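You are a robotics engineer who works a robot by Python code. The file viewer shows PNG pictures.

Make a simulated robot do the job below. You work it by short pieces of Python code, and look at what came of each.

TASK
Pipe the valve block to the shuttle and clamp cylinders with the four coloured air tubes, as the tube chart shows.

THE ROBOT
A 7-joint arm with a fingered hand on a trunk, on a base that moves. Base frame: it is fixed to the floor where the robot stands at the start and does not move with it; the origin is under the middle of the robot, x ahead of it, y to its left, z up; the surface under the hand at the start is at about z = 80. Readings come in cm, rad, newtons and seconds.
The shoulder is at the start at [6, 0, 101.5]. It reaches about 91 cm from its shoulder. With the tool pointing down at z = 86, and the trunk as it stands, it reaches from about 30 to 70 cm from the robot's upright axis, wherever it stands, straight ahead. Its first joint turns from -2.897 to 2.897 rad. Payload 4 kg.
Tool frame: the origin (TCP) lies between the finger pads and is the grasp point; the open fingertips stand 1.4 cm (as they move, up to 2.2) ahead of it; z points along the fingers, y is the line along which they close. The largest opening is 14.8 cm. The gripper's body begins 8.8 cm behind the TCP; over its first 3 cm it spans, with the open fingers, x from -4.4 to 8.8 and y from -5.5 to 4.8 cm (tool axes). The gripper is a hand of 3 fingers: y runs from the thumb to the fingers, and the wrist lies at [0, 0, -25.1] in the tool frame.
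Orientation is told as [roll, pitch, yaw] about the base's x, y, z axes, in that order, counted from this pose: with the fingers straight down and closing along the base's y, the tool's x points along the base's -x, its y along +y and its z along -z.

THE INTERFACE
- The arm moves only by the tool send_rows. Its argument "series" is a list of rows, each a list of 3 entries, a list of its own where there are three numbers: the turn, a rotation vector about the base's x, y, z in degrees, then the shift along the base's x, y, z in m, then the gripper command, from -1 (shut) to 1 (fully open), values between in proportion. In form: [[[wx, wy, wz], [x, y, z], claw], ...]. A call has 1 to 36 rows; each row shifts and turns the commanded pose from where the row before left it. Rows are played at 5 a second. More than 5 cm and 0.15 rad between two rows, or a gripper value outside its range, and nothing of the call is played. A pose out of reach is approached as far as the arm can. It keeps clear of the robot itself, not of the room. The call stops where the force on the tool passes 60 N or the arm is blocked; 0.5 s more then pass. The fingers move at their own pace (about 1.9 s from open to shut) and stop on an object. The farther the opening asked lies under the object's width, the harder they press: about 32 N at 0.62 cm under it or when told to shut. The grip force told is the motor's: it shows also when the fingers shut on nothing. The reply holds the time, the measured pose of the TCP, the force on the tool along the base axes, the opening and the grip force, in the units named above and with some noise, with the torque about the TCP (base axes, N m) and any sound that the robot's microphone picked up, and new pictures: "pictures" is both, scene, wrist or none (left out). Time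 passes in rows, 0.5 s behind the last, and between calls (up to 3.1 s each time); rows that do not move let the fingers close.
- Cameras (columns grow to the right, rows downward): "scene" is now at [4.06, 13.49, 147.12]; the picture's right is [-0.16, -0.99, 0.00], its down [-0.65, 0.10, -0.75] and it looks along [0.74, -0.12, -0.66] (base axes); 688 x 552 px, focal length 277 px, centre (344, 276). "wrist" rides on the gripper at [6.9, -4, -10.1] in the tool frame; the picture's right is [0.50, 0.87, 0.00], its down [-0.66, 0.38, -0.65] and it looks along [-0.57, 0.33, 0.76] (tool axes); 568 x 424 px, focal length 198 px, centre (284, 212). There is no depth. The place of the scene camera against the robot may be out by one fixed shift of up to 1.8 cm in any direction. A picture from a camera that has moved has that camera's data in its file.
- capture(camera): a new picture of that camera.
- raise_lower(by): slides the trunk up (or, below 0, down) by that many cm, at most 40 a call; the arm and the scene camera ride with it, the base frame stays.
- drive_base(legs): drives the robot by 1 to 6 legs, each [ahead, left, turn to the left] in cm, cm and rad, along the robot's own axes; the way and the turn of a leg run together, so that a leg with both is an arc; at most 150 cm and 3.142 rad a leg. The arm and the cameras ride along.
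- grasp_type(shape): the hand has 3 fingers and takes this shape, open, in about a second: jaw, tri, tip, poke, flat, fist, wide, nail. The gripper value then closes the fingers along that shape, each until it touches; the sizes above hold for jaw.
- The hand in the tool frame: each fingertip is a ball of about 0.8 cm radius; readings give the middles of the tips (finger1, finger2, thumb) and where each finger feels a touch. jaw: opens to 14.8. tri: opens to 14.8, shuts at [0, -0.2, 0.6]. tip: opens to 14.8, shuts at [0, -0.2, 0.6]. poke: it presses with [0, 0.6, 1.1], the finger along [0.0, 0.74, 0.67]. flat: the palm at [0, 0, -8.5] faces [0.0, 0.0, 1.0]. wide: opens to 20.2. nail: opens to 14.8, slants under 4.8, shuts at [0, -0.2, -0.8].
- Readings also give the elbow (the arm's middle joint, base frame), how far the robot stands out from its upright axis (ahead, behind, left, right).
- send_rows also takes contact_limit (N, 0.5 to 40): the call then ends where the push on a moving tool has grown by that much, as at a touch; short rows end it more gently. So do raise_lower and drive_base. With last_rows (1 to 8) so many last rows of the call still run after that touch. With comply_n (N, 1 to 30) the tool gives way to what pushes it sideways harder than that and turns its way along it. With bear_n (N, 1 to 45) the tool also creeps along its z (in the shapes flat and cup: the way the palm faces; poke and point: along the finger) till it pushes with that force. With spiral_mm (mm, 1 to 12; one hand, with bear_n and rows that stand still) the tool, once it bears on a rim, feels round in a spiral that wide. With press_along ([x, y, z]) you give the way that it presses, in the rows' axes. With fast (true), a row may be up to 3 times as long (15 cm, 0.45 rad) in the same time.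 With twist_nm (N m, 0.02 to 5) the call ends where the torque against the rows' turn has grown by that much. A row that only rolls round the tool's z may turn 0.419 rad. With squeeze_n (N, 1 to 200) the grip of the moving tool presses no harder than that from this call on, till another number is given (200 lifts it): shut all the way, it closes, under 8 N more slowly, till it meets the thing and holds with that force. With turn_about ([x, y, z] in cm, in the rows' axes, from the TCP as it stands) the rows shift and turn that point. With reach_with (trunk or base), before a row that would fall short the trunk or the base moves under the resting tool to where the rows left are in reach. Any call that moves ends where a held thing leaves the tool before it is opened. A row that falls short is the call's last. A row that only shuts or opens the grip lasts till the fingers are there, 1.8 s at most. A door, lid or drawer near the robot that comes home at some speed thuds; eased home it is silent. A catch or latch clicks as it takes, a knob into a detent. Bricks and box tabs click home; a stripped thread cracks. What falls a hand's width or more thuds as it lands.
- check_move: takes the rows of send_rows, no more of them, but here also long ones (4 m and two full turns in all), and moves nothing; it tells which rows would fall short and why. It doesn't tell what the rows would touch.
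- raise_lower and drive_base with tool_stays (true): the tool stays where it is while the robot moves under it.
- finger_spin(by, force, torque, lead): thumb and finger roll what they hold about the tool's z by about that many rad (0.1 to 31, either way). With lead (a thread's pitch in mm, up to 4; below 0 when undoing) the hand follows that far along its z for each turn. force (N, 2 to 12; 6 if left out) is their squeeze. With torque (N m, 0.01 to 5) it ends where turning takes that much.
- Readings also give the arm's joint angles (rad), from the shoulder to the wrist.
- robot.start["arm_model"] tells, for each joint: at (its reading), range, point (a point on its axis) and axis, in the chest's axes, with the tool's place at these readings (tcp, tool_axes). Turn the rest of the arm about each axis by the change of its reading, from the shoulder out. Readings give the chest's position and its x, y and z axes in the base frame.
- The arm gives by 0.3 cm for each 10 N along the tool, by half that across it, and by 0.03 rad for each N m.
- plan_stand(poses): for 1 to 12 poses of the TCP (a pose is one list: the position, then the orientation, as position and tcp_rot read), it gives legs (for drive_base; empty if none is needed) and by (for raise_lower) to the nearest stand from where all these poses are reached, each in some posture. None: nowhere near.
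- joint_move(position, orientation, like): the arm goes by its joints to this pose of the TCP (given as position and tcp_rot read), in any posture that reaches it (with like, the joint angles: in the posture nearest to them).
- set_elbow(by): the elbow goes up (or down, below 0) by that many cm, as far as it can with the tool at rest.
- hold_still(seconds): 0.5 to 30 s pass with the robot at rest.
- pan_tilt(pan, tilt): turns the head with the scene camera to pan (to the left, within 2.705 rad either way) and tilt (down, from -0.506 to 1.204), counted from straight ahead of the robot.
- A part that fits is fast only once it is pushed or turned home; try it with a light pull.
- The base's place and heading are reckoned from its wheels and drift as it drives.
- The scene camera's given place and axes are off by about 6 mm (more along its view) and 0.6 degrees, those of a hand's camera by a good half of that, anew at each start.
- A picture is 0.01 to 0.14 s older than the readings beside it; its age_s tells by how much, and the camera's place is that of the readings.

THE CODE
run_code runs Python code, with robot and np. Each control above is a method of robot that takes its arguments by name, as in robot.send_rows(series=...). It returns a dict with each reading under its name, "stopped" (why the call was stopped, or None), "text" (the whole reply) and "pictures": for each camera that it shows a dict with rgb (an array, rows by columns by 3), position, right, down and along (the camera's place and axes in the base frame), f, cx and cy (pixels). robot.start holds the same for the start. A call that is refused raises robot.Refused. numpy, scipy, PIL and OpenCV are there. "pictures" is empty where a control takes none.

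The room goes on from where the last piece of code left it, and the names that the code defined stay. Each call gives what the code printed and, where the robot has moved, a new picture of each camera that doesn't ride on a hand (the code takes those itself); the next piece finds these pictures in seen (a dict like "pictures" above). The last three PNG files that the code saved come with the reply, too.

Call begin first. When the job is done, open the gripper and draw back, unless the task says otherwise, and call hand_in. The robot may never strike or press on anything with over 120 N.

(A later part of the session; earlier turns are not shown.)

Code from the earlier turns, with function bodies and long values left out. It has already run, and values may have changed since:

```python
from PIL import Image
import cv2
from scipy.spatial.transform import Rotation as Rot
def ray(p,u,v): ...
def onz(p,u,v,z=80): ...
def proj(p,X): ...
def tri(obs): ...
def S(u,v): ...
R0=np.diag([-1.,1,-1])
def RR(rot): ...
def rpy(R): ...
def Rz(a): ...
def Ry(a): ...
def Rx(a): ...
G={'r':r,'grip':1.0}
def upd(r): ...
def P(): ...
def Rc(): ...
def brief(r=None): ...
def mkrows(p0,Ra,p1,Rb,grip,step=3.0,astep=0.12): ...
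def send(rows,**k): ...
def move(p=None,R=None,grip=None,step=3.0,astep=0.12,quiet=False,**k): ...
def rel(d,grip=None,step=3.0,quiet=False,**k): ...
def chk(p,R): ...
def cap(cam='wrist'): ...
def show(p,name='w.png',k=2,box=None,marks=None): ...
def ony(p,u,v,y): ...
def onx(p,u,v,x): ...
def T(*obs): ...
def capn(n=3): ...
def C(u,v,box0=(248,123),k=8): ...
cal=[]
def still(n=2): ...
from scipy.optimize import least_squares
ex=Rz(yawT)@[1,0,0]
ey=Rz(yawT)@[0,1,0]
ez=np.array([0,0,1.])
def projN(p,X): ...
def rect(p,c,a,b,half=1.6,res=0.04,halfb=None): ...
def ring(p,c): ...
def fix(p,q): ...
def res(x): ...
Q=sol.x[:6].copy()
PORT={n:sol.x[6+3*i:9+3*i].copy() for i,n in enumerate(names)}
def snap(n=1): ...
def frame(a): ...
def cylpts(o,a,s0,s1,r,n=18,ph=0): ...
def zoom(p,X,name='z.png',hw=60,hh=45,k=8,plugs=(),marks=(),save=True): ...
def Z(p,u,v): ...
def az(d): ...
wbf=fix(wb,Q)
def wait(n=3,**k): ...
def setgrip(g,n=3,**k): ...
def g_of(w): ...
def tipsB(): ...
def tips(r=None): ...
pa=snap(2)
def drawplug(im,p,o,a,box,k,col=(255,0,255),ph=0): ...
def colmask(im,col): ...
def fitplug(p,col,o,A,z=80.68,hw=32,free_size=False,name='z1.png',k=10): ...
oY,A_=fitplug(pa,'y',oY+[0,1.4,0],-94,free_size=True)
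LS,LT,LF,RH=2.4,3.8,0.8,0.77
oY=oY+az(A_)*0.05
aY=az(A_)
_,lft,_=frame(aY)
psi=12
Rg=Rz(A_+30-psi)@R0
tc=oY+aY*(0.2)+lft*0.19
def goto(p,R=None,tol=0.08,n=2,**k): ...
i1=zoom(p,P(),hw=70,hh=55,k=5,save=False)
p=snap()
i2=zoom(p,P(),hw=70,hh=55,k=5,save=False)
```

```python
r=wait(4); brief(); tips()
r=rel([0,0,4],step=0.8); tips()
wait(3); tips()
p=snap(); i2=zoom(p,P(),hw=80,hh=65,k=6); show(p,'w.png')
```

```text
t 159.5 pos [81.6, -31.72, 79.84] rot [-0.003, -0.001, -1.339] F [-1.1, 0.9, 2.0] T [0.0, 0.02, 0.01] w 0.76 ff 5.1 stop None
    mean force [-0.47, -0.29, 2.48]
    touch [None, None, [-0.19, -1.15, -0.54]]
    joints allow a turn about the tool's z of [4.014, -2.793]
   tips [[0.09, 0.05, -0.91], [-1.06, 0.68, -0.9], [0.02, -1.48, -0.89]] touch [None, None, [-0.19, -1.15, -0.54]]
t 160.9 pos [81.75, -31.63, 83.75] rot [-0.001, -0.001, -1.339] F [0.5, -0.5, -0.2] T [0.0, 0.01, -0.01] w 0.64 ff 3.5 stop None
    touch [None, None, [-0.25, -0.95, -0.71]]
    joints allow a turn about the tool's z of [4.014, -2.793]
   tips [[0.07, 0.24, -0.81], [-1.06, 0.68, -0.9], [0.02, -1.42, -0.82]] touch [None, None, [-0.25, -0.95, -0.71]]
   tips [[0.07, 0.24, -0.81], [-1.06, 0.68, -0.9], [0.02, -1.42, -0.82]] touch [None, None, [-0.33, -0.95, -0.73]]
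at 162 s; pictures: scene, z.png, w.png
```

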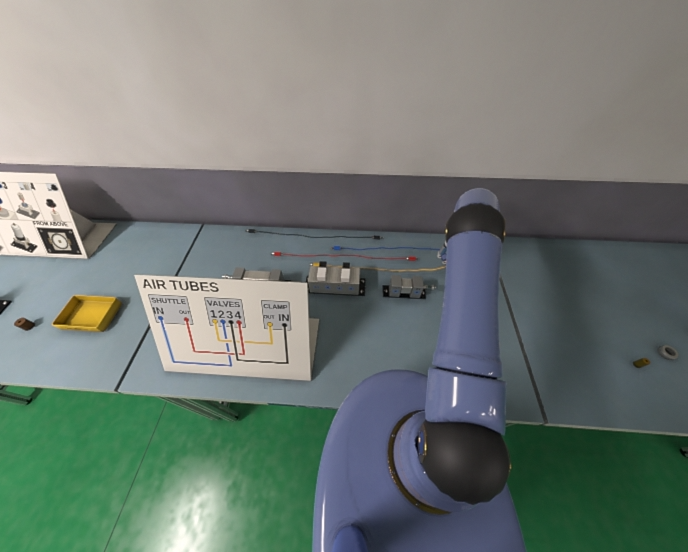

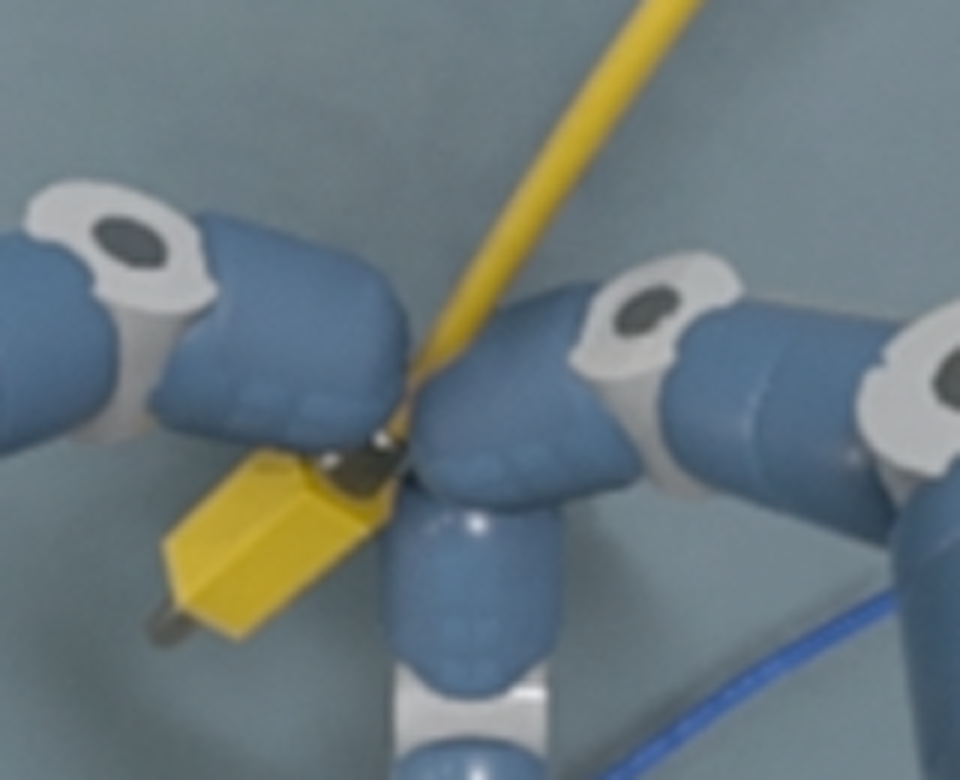

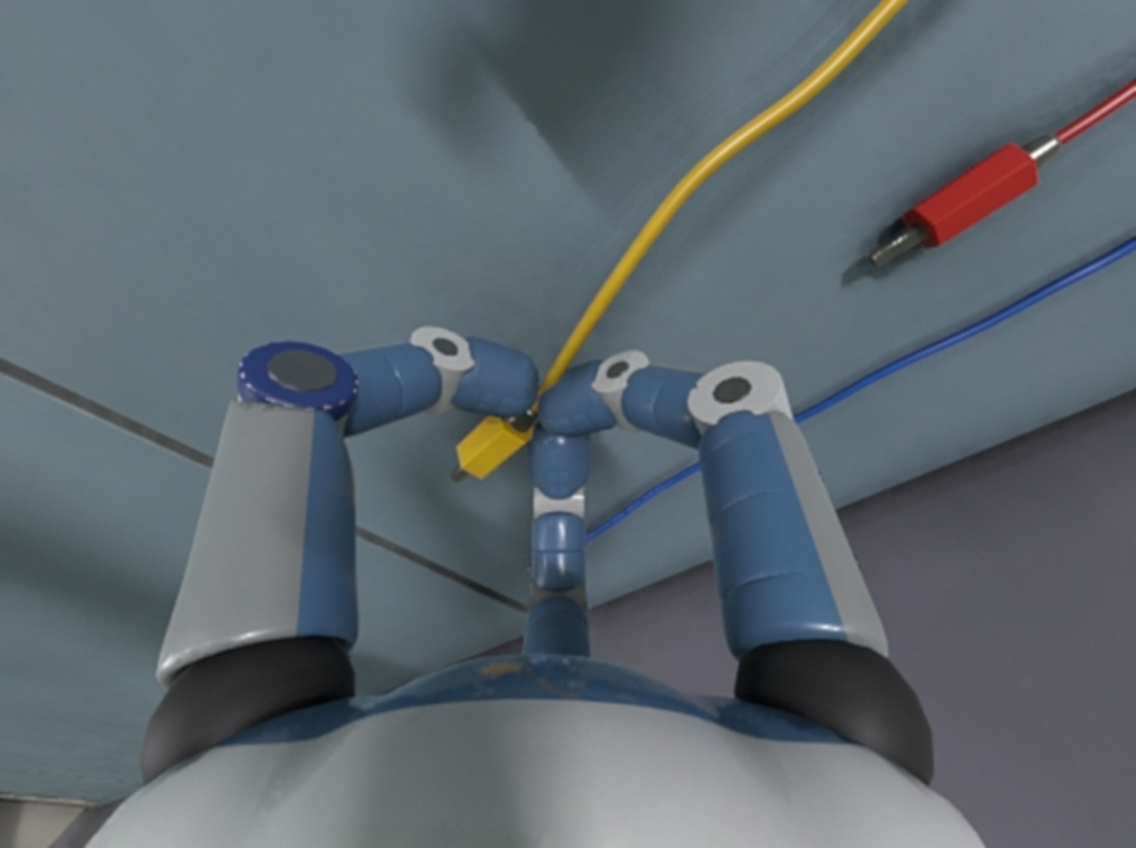

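```python
r=move([80,-28,98],step=1.5); tips()
p=snap(); i1=zoom(p,P(),hw=80,hh=65,k=4,save=False)
r=move([76,-26,112],step=1.5); tips()
p=snap(); i2=zoom(p,P(),hw=80,hh=65,k=4,save=False); show(p,'w.png')
Image.fromarray(np.hstack([i1,i2])).save('z1.png')
s=cap('scene'); show(s,'s.png',k=4,box=(280,130,560,340))
```

```text
t 164.0 pos [79.84, -28.1, 97.94] rot [-0.001, 0.001, -1.336] F [-0.3, -0.2, -0.6] T [-0.01, -0.01, 0.0] w 0.63 ff 3.8 stop None
    touch [None, None, [-0.31, -0.99, -0.7]]
    joints allow a turn about the tool's z of [4.014, -2.967]
   tips [[0.07, 0.24, -0.81], [-1.06, 0.68, -0.9], [0.02, -1.42, -0.82]] touch [None, None, [-0.31, -0.99, -0.7]]
t 166.6 pos [76.06, -26.09, 112.36] rot [0.0, -0.002, -1.339] F [1.1, -0.1, -0.6] T [-0.01, -0.02, -0.02] w 0.63 ff 2.9 stop None
    touch [None, None, [-0.34, -1.01, -0.75]]
    joints allow a turn about the tool's z of [4.014, -2.618]
   tips [[0.07, 0.24, -0.81], [-1.06, 0.68, -0.9], [0.02, -1.42, -0.82]] touch [None, None, [-0.34, -1.01, -0.75]]
at 167 s; pictures: scene, w.png, z1.png, s.png
```

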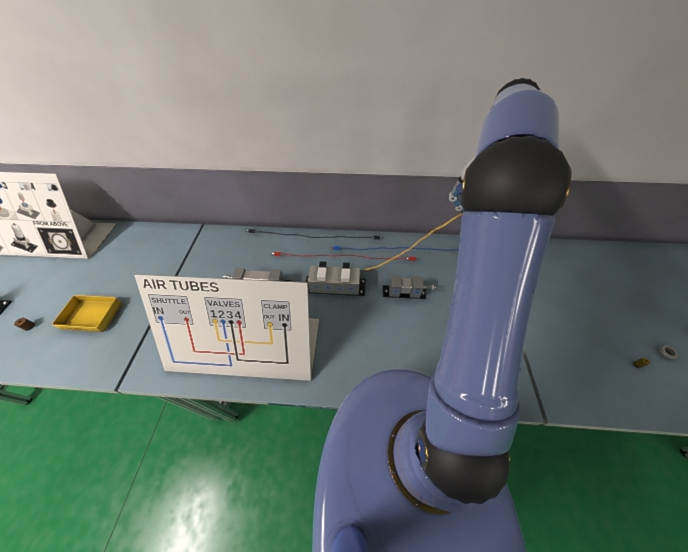

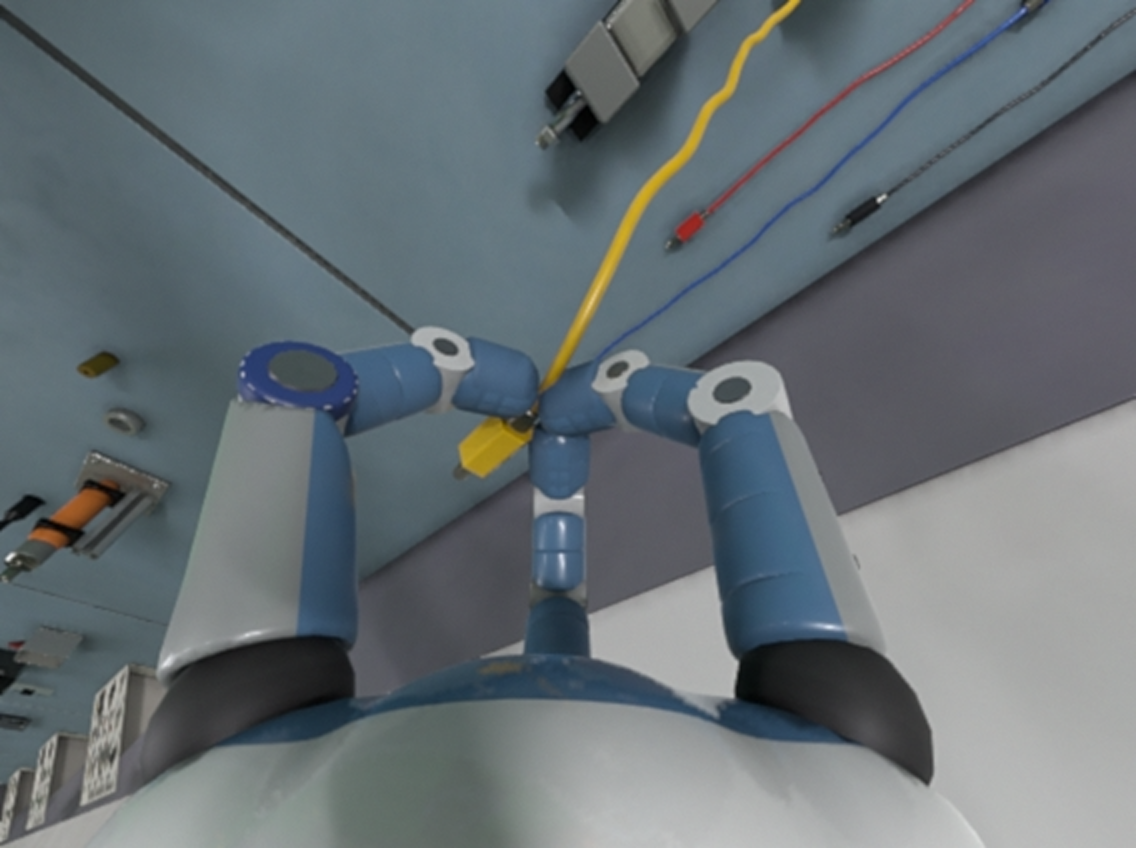

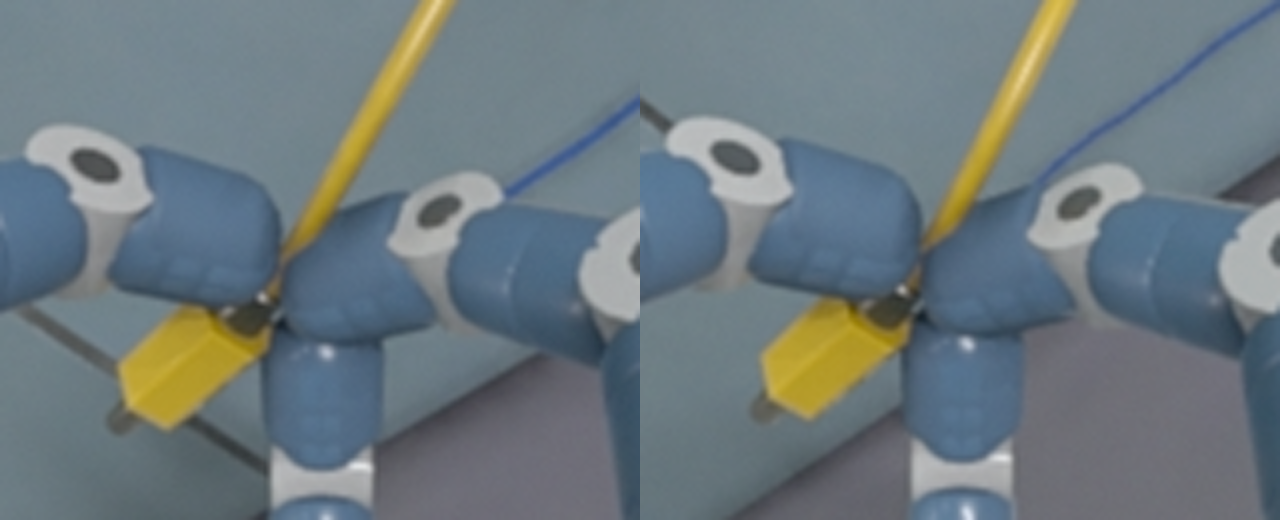

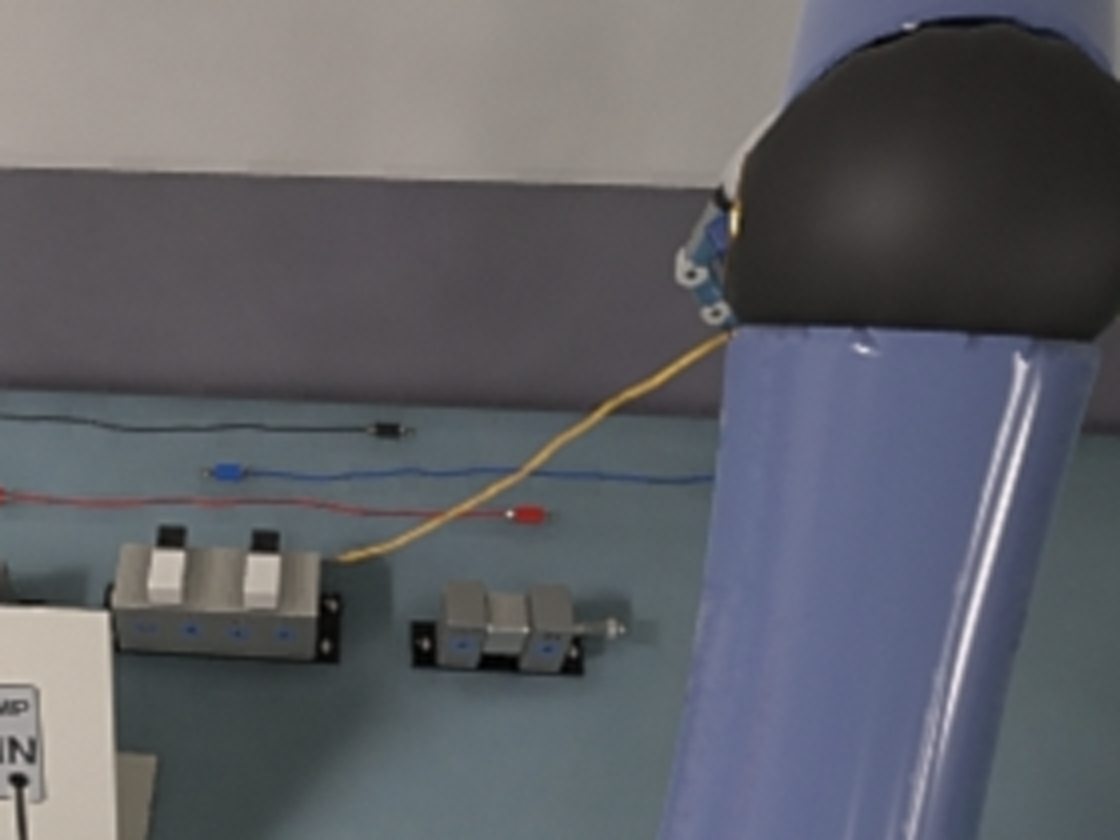

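```python
Rb=Rc()
chk([81,-16,128],Ry(-30)@Rb)
r=move([81,-16,128],Ry(-30)@Rb,step=1.5,astep=0.06); tips()
r=move([81,-14,143],Ry(-50)@Rb,step=1.2,astep=0.06); tips()
wait(8)
p=snap(); show(p,'w.png')
s=cap('scene'); show(s,'s.png',k=3,box=(260,20,600,340))
```

```text
every row is in reach
fingertips at the last pose, as now bent (base frame): [[80.8, -15.8, 128.7], [81.4, -16.8, 129.1], [79.4, -16.3, 127.8]]
t 169.8 pos [81.06, -15.91, 127.8] rot [0.518, -0.115, -1.371] F [-0.3, 0.3, -1.0] T [0.0, 0.01, 0.01] w 0.61 ff 3.4 stop None
    touch [None, None, [-0.25, -0.98, -0.68]]
    joints allow a turn about the tool's z of [3.84, -2.618]
   tips [[0.09, 0.1, -0.85], [-1.06, 0.68, -0.9], [0.02, -1.42, -0.82]] touch [None, None, [-0.25, -0.98, -0.68]]
t 173.2 pos [81.04, -13.81, 143.04] rot [0.854, -0.174, -1.415] F [0.2, 0.2, -0.4] T [0.0, 0.0, 0.0] w 0.57 ff 3.5 stop None
    touch [None, None, [-0.33, -0.96, -0.7]]
    joints allow a turn about the tool's z of [3.316, -2.618]
   tips [[0.09, 0.1, -0.85], [-1.08, 0.64, -0.77], [0.02, -1.42, -0.82]] touch [None, None, [-0.33, -0.96, -0.7]]
at 175 s; pictures: scene, w.png, s.png
```

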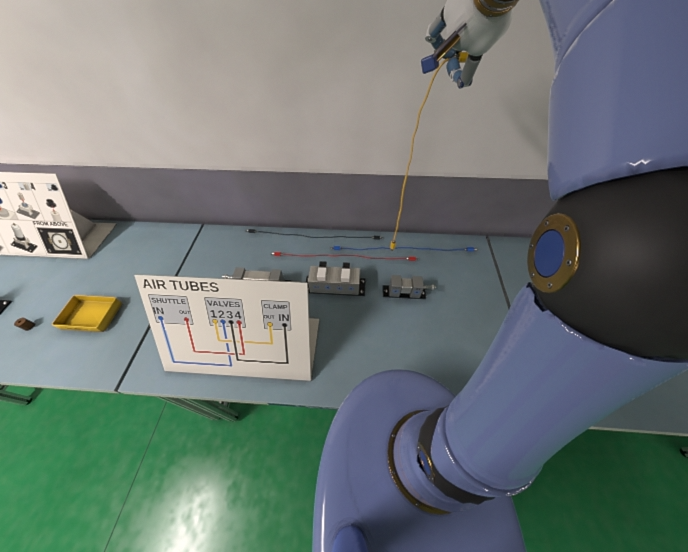

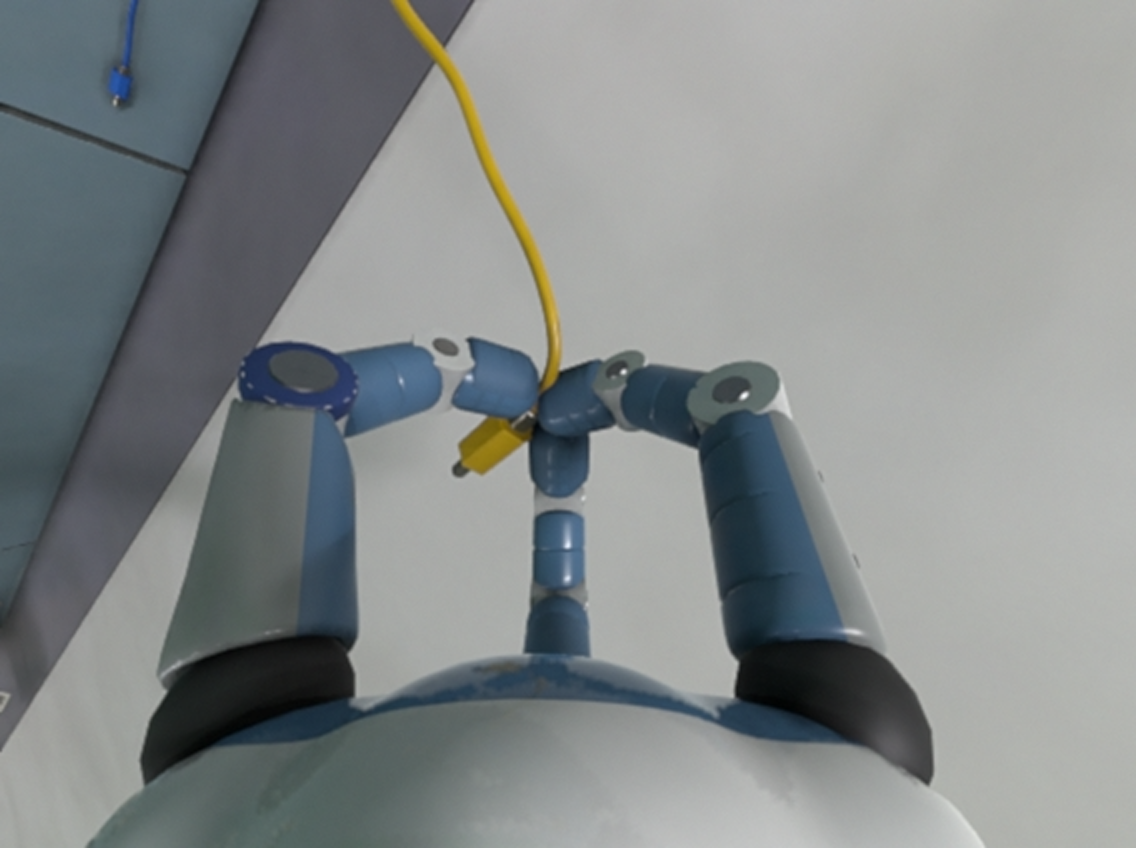

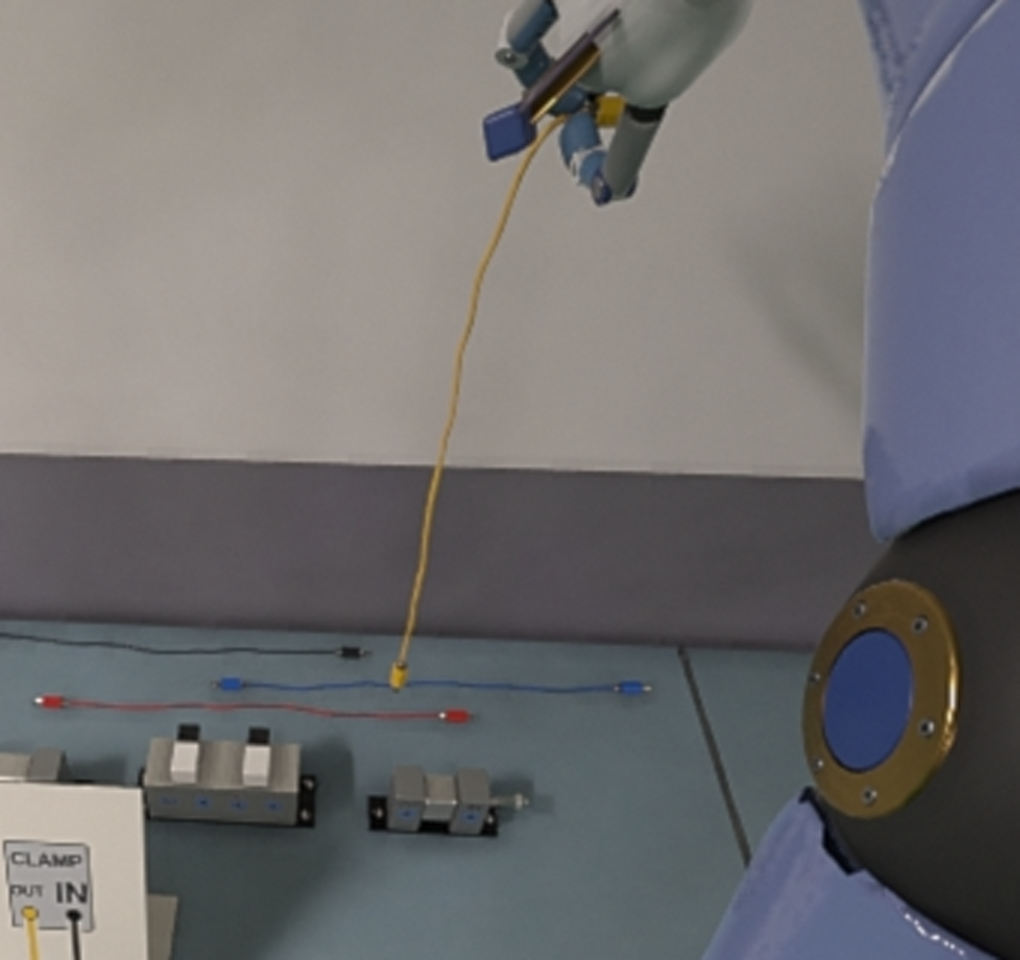

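```python
R1=Rz(-20)@Ry(-30)@Rz(50)@Rb
chk([60,-44,141],R1)
r=move([60,-44,141],R1,step=1.0,astep=0.05); wait(8)
s1=cap('scene')
r=move([58,-44,131],step=1.0)
R2=Rz(88)@Rb
r=move([57,-33,112],Rz(60)@Rb,step=1.2,astep=0.06)
r=move([58,-14,95],R2,step=1.2,astep=0.06); tips()
p=snap(); show(p,'w.png')
```

```text
every row is in reach
fingertips at the last pose, as now bent (base frame): [[59.6, -43.8, 141.7], [60.6, -44.3, 142.3], [58.6, -45.0, 141.4]]
t 183.6 pos [59.88, -44.32, 141.2] rot [0.25, -0.47, -0.879] F [-0.8, -0.2, -0.5] T [-0.03, -0.03, 0.0] w 0.53 ff 3.4 stop None
    touch [None, None, [-0.33, -1.01, -0.68]]
    joints allow a turn about the tool's z of [4.887, -1.222]
t 189.2 pos [58.03, -43.94, 131.04] rot [0.25, -0.471, -0.877] F [0.4, 0.2, 0.3] T [0.0, 0.01, 0.01] w 0.53 ff 3.2 stop None
    touch [None, None, [-0.37, -1.03, -0.75]]
    joints allow a turn about the tool's z of [4.712, -1.222]
t 193.8 pos [57.13, -32.87, 112.02] rot [0.003, -0.006, -0.293] F [-0.3, 0.5, -0.4] T [-0.01, 0.0, -0.03] w 0.54 ff 3.6 stop None
    touch [None, None, [-0.27, -0.94, -0.67]]
    joints allow a turn about the tool's z of [5.934, -1.047]
t 198.6 pos [57.9, -14.25, 95.02] rot [-0.002, 0.004, 0.203] F [-0.7, -0.4, 0.1] T [0.0, 0.04, -0.02] w 0.54 ff 3.7 stop None
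    touch [None, None, [-0.3, -0.97, -0.69]]
    joints allow a turn about the tool's z of [5.934, -2.269]
   tips [[0.09, 0.1, -0.85], [-1.08, 0.64, -0.77], [0.02, -1.42, -0.82]] touch [None, None, [-0.3, -0.97, -0.69]]
at 199 s; pictures: scene, w.png
```

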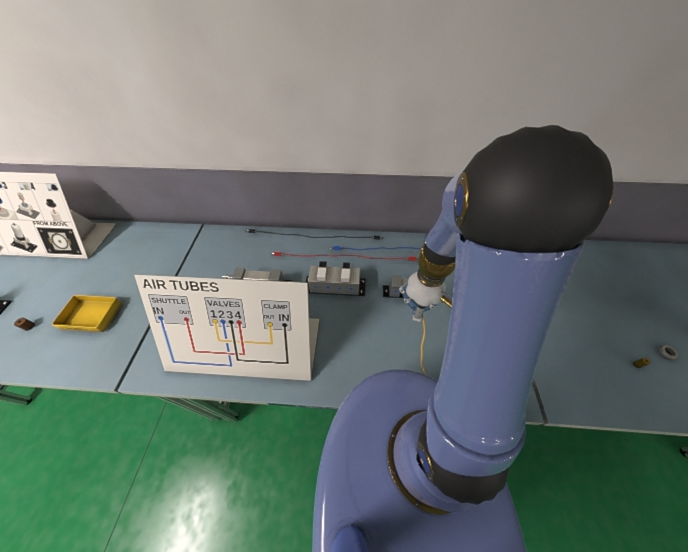

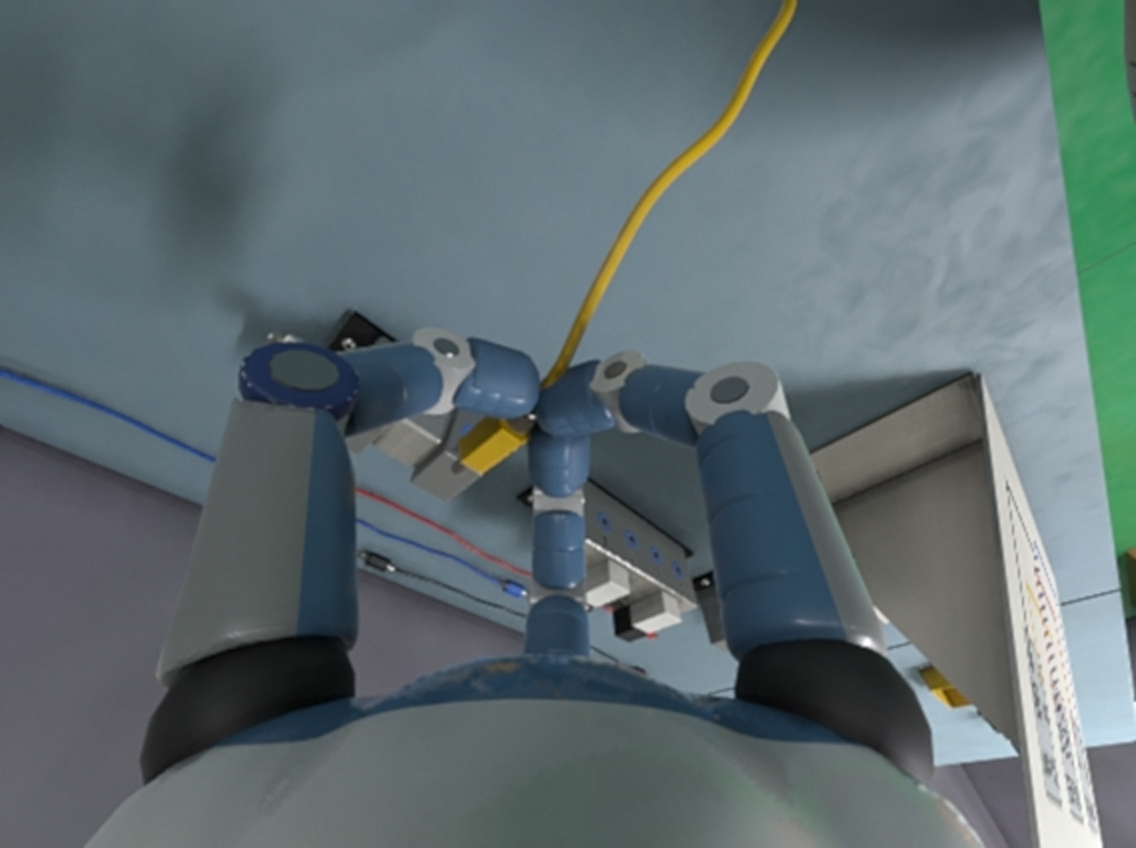

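```python
r=move([60,-2,94],step=1.5); wait(3)
s=cap('scene'); show(s,'s.png',k=3,box=(300,220,640,440))
r=move([56,-10,88],step=1.5); wait(3)
p=snap(4); 
_=zoom(p,P()+Rc()@np.array([-1.2,-0.8,0]),'z1.png',hw=40,hh=32,k=14); print(p['box']); show(p,'w.png')
```

```text
t 200.7 pos [60.05, -1.68, 94.05] rot [-0.004, 0.004, 0.203] F [0.4, -0.3, -0.2] T [-0.02, -0.03, -0.01] w 0.54 ff 3.2 stop None
    touch [None, None, [-0.28, -1.0, -0.71]]
    joints allow a turn about the tool's z of [5.585, -2.443]
t 203.3 pos [56.08, -9.98, 88.07] rot [-0.002, 0.002, 0.203] F [0.4, 0.1, -0.3] T [0.0, -0.02, -0.03] w 0.54 ff 3.1 stop None
    touch [None, None, [-0.28, -0.92, -0.67]]
    joints allow a turn about the tool's z of [5.934, -2.443]
(221, 176, 301, 240)
at 204 s; pictures: scene, s.png, z1.png, w.png
```

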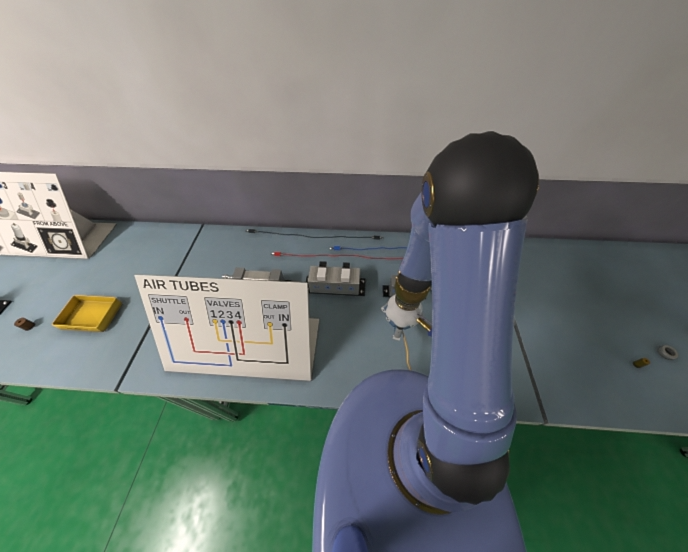

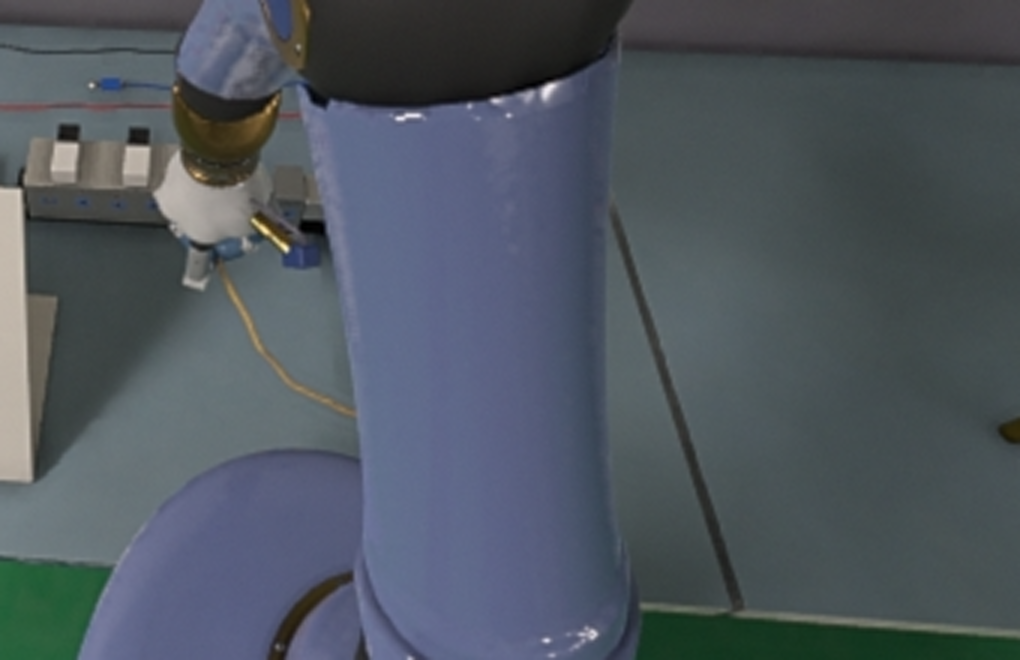

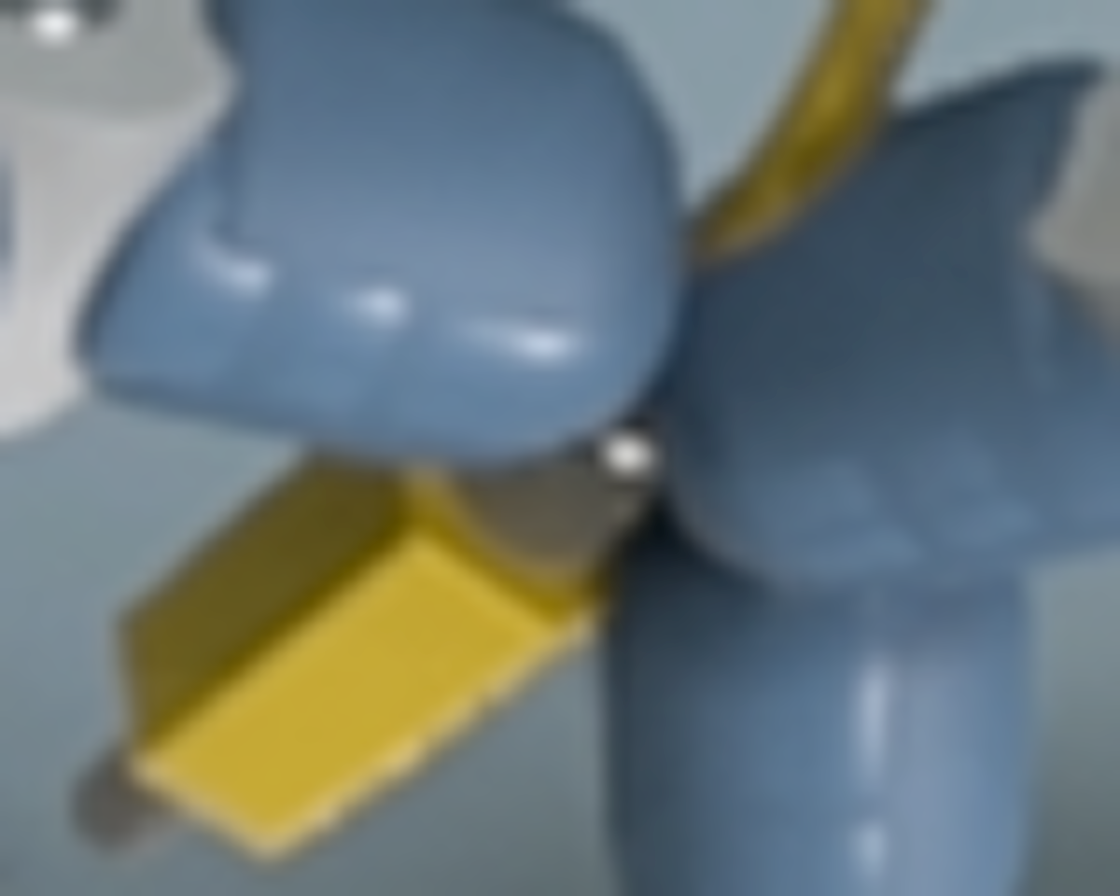

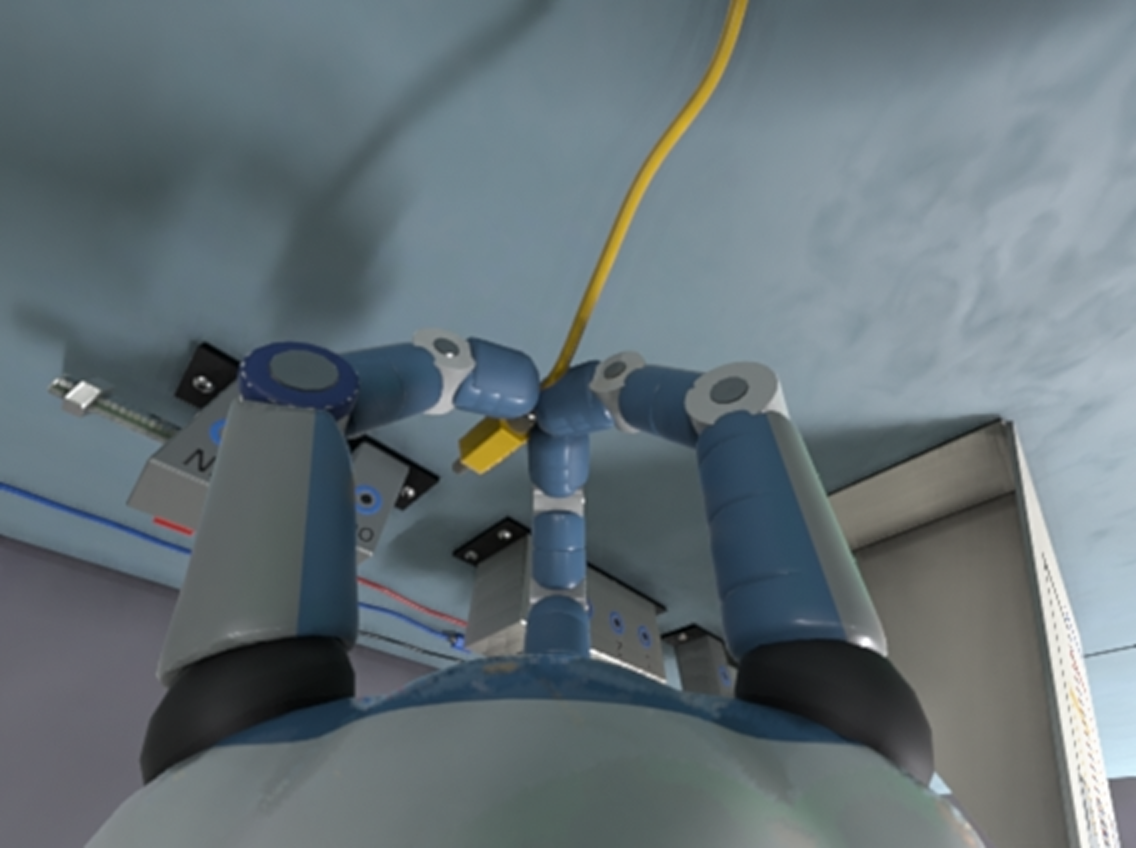

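```python
def dirv(A,E): return np.array([np.cos(np.radians(A))*np.cos(np.radians(E)),np.sin(np.radians(A))*np.cos(np.radians(E)),np.sin(np.radians(E))])
def pnp(p,picks,o0,A0,E0=0,prior=None):
    # picks: (s, vertex index or None, u, v) in zoom pixels
    def pts(x,sg):
        a,b,c=frame(dirv(x[3],x[4])); out=[]
        for s_,i,u,v in picks:
            X=x[:3]+a*s_
            if i is not None: t=x[5]+sg*i*np.pi/3; X=X+RH*(np.cos(t)*b+np.sin(t)*c)
            out.append(proj(p,X)-Z(p,u,v))
        e=np.ravel(out)
        return np.r_[e,prior(x)] if prior else e
    sols=[]
    for sg in (1,-1):
        for ph in np.arange(0,6.28,0.8):
            s_=least_squares(pts,np.r_[o0,A0,E0,ph],args=(sg,)); sols.append(s_)
    s_=min(sols,key=lambda s:s.cost+(5 if abs(s.x[3]-A0)>60 or abs(s.x[4]-E0)>60 else 0)); x=s_.x
    sd=np.sqrt(np.diag(np.linalg.pinv(s_.jac.T@s_.jac)))*0.4
    a=dirv(x[3],x[4]); print('rear',x[:3],'az %.1f el %.1f'%(x[3],x[4]),'rms %.2f'%np.sqrt(np.mean(s_.fun**2)),'sd',sd[:5])
    ot=p['R'].T@(x[:3]-p['tcp']); at=p['R'].T@a
    print(' in tool: rear',ot,'axis',at,'tip',ot+at*LT)
    return x[:3],a,x[5],ot,at
o,a,ph,ot,at=pnp(p,[(LS,0,118,632),(LS,1,133,770),(LS,2,270,862),(0,1,420,535),(0,2,558,628),(LT-0.15,None,108,805)],P()+[1,0,0],-4,-20)
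_=zoom(p,P()+Rc()@np.array([-1.2,-0.8,0]),'z1.png',hw=40,hh=32,k=14,plugs=[(o,a,ph)])
```

```text
rear [ 57.39 -10.67  88.42] az -0.8 el -7.4 rms 0.36 sd [0.18 0.1  0.21 0.68 0.89]
 in tool: rear [-1.15 -0.98 -0.34] axis [-0.97 -0.21  0.13] tip [-4.83 -1.78  0.14]
at 204 s; pictures: z1.png
```

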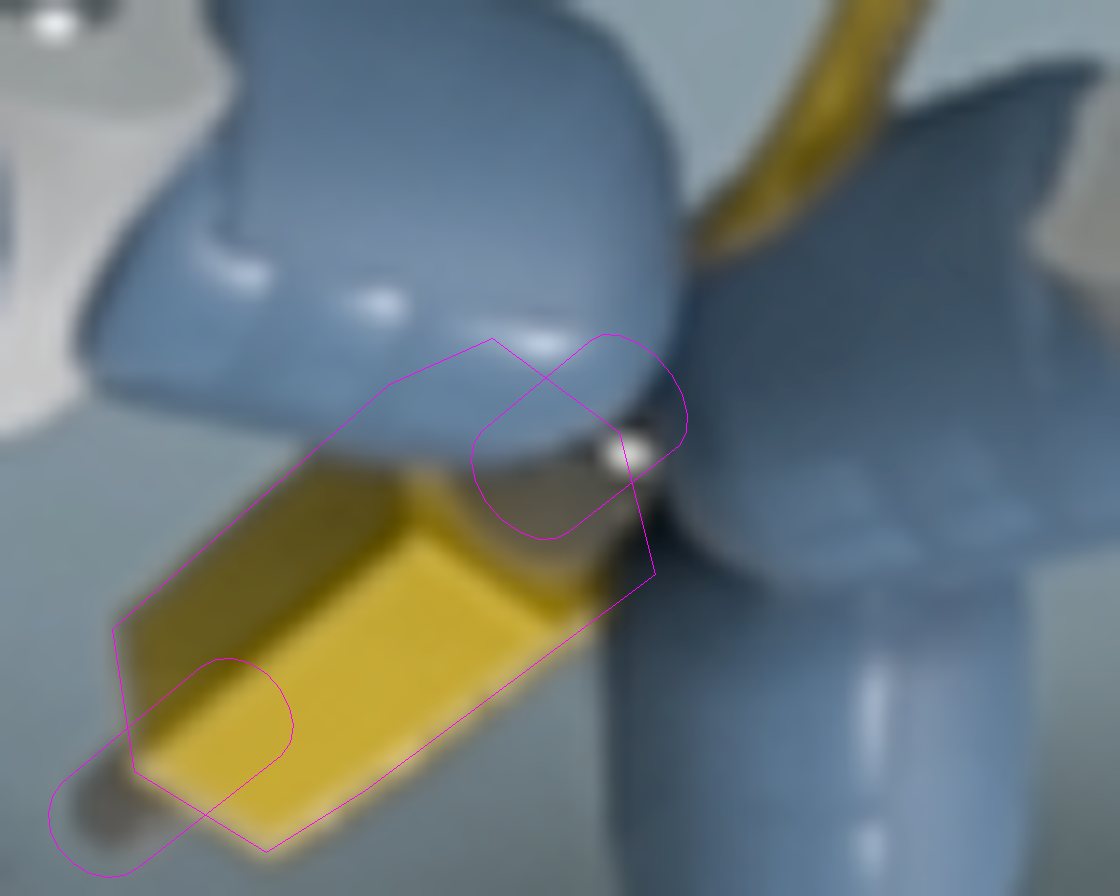

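```python
def align(at,Rnow,target):
    a=Rnow@at; ax=np.cross(a,target); s_=np.linalg.norm(ax)
    return Rot.from_rotvec(ax/s_*np.arctan2(s_,a@target)).as_matrix()@Rnow if s_>1e-9 else Rnow
PORT['cOUT'][2]=83.95
H={'ot':ot,'at':at}
Ri=align(at,Rc(),ex); print(np.degrees(rpy(Ri)))
def tcp_for(port,gap,R,dy=0,dz=0): return port-ex*gap+ey*dy+ez*dz-R@(H['ot']+H['at']*LT)
def plugnow(p=None):
    t,R=(P(),Rc()) if p is None else (p['tcp'],p['R'])
    return t+R@H['ot'],R@H['at']
def tiprel(port):
    o,a=plugnow(); d=o+a*LT-port; return np.array([d@ex,d@ey,d@ez])
pt=PORT['cOUT']
move(tcp_for(pt,3,Ri),Ri,step=1.0,quiet=True)
goto(tcp_for(pt,1.0,Ri),Ri); wait(2); brief(); print(tiprel(pt))
p=snap(3); _=zoom(p,pt-ex*2,'z1.png',hw=50,hh=40,k=10,plugs=[plugnow(p)],marks=[pt]); show(p,'w.png')
```

```text
[-1.91 -7.04  8.52]
t 207.5 pos [64.8, -10.52, 83.48] rot [-0.031, -0.118, 0.154] F [-0.4, 0.2, 0.5] T [0.02, -0.01, -0.01] w 0.54 ff 3.6 stop None
    mean force [0.05, -0.24, -0.18]
    touch [None, None, [-0.32, -1.01, -0.73]]
    joints allow a turn about the tool's z of [5.934, -2.443]
[-1.03 -0.07  0.02]
at 208 s; pictures: scene, z1.png, w.png
```

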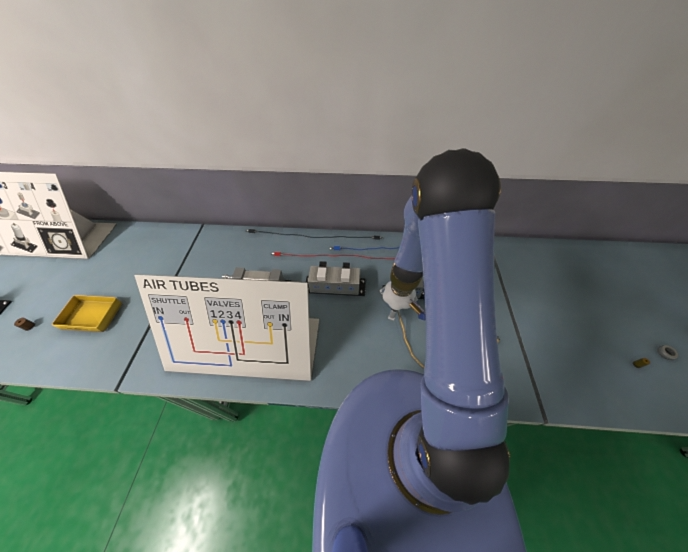

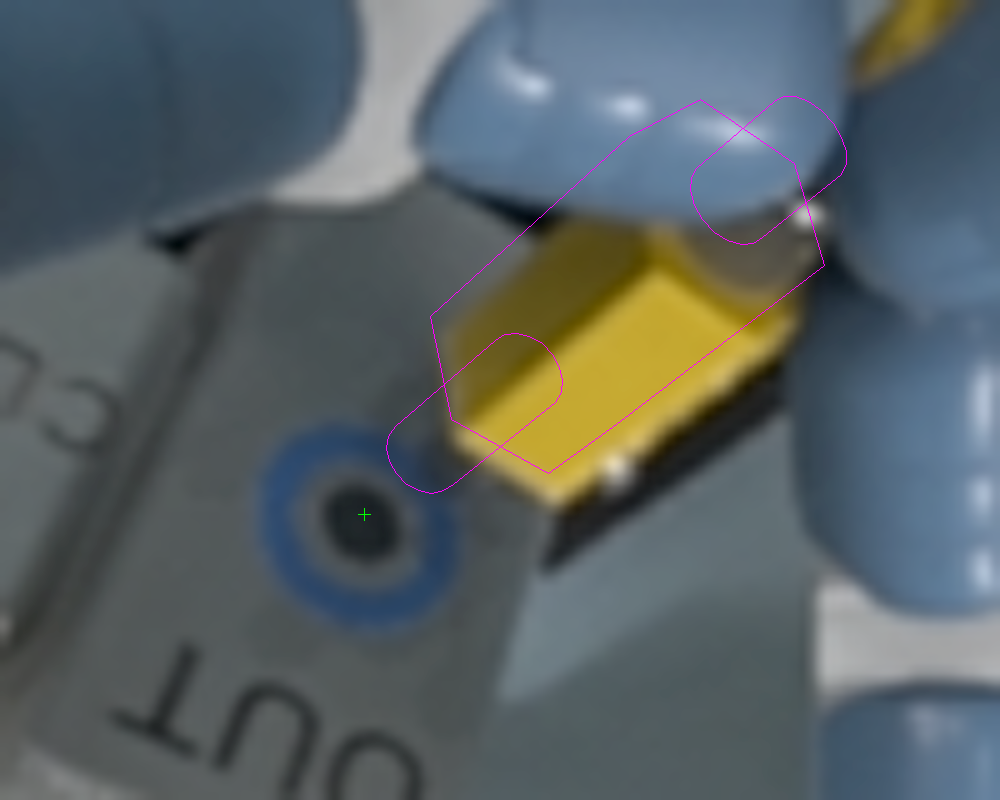

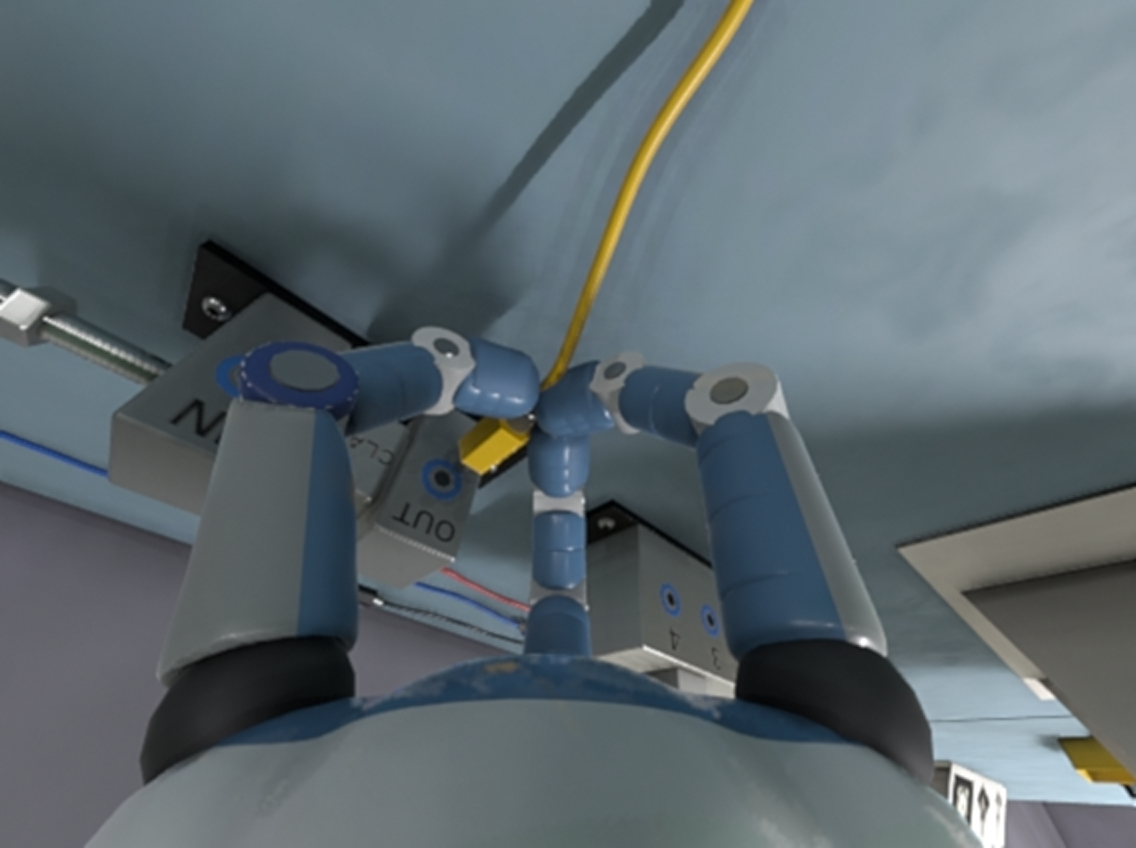

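```python
np.set_printoptions(precision=3,suppress=True)
for i in range(4):
    q=cap(); print(q['position'],q['along'])
for i in range(4):
    r=wait(1); q=cap(); print(r['position'],r['tcp_rot'],q['position'],q['along'],Rc().T@(q['position']-P()))
Ts=[(c['R'].T@(c['position']-c['tcp'])) for c in cal]; print(np.mean(Ts,0),np.std(Ts,0))
Bs=[c['R'].T@np.array([c['right'],c['down'],c['along']]).T for c in cal]; Bm=Rot.from_matrix(Bs).mean().as_matrix(); print(Bm, np.std([Rot.from_matrix(b@Bm.T).as_rotvec() for b in Bs],0))
np.set_printoptions(precision=2,suppress=True)
```

```text
[ 57.55 -15.34  92.76] [ 0.599  0.4   -0.694]
[ 57.55 -15.34  92.76] [ 0.599  0.4   -0.694]
[ 57.55 -15.34  92.76] [ 0.599  0.4   -0.694]
[ 57.55 -15.34  92.76] [ 0.599  0.4   -0.694]
[64.79, -10.52, 83.47] [-0.031, -0.118, 0.154] [ 57.55 -15.34  92.76] [ 0.599  0.4   -0.694] [  6.745  -3.965 -10.037]
[64.79, -10.52, 83.47] [-0.031, -0.118, 0.154] [ 57.55 -15.34  92.76] [ 0.599  0.4   -0.694] [  6.745  -3.965 -10.037]
[64.79, -10.52, 83.47] [-0.031, -0.118, 0.154] [ 57.55 -15.34  92.76] [ 0.599  0.4   -0.694] [  6.745  -3.965 -10.037]
[64.79, -10.52, 83.47] [-0.031, -0.118, 0.154] [ 57.55 -15.34  92.76] [ 0.599  0.4   -0.694] [  6.745  -3.965 -10.037]
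[  6.841  -3.973 -10.094] [0.112 0.08  0.052]
[[ 0.5   -0.655 -0.566]
 [ 0.866  0.379  0.327]
 [ 0.    -0.653  0.757]] [0.001 0.001 0.001]
at 209 s; pictures: scene
```

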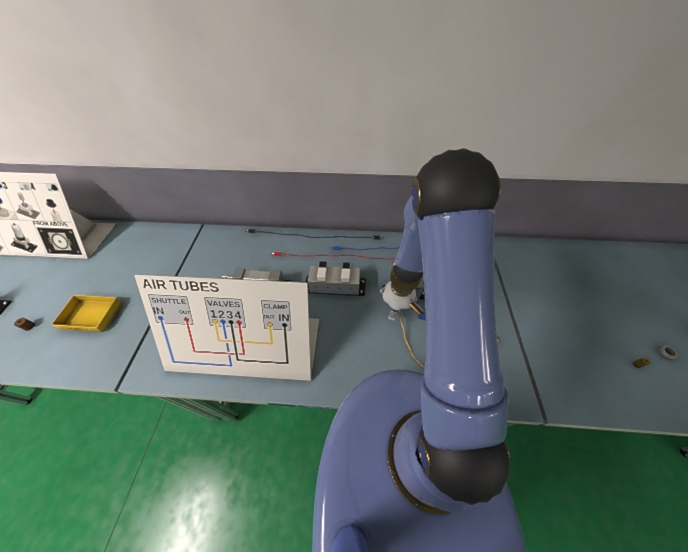

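```python
Tm=np.array([6.87,-3.97,-10.09])
def campose(q):
    B=np.array([q['right'],q['down'],q['along']]).T
    R=Rot.from_matrix(B@Bm.T).as_matrix(); return np.array(q['position'])-R@Tm,R
def upd(r):
    if 'position' in r: G['r']=r; G['pose']=None
    return r
def _pose():
    if G.get('pose') is None: G['pose']=campose(cap())
    return G['pose']
def P(): return _pose()[0].copy()
def Rc(): return _pose()[1].copy()
def snap(n=1):
    ps=[cap() for _ in range(n)]
    p=dict(ps[0]); p['rgb']=np.mean([q['rgb'].astype(float) for q in ps],0).round().astype(np.uint8)
    t,R=campose(p); p=fix(p,Q); p['tcp']=t; p['R']=R; G['pose']=(t,R); return p
G['pose']=None
p=snap(3); _=zoom(p,pt-ex*2,'z1.png',hw=50,hh=40,k=10)
o,a,ph,ot,at=pnp(p,[(LS,0,440,342),(LS,1,455,438),(LS,2,553,505),(0,1,657,272),(0,2,758,340)],P()+[1,0,0],-4,0)
_=zoom(p,pt-ex*2,'z1.png',hw=50,hh=40,k=10,plugs=[(o,a,ph)],marks=[pt])
H={'ot':ot,'at':at}; print(tiprel(pt))
uv,sc_,im=ring(p,pt); print(uv,proj(p,pt),sc_)
```

```text
rear [ 66.08 -11.2   84.14] az -2.7 el -0.5 rms 0.21 sd [0.23 0.09 0.21 0.85 1.16]
 in tool: rear [-1.11 -0.89 -0.54] axis [-0.97 -0.2   0.13] tip [-4.8  -1.63 -0.05]
[-0.99  0.11  0.16]
[220.87 239.46] [220.89 237.96] 0.971054196357727
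at 209 s; pictures: z1.png
```

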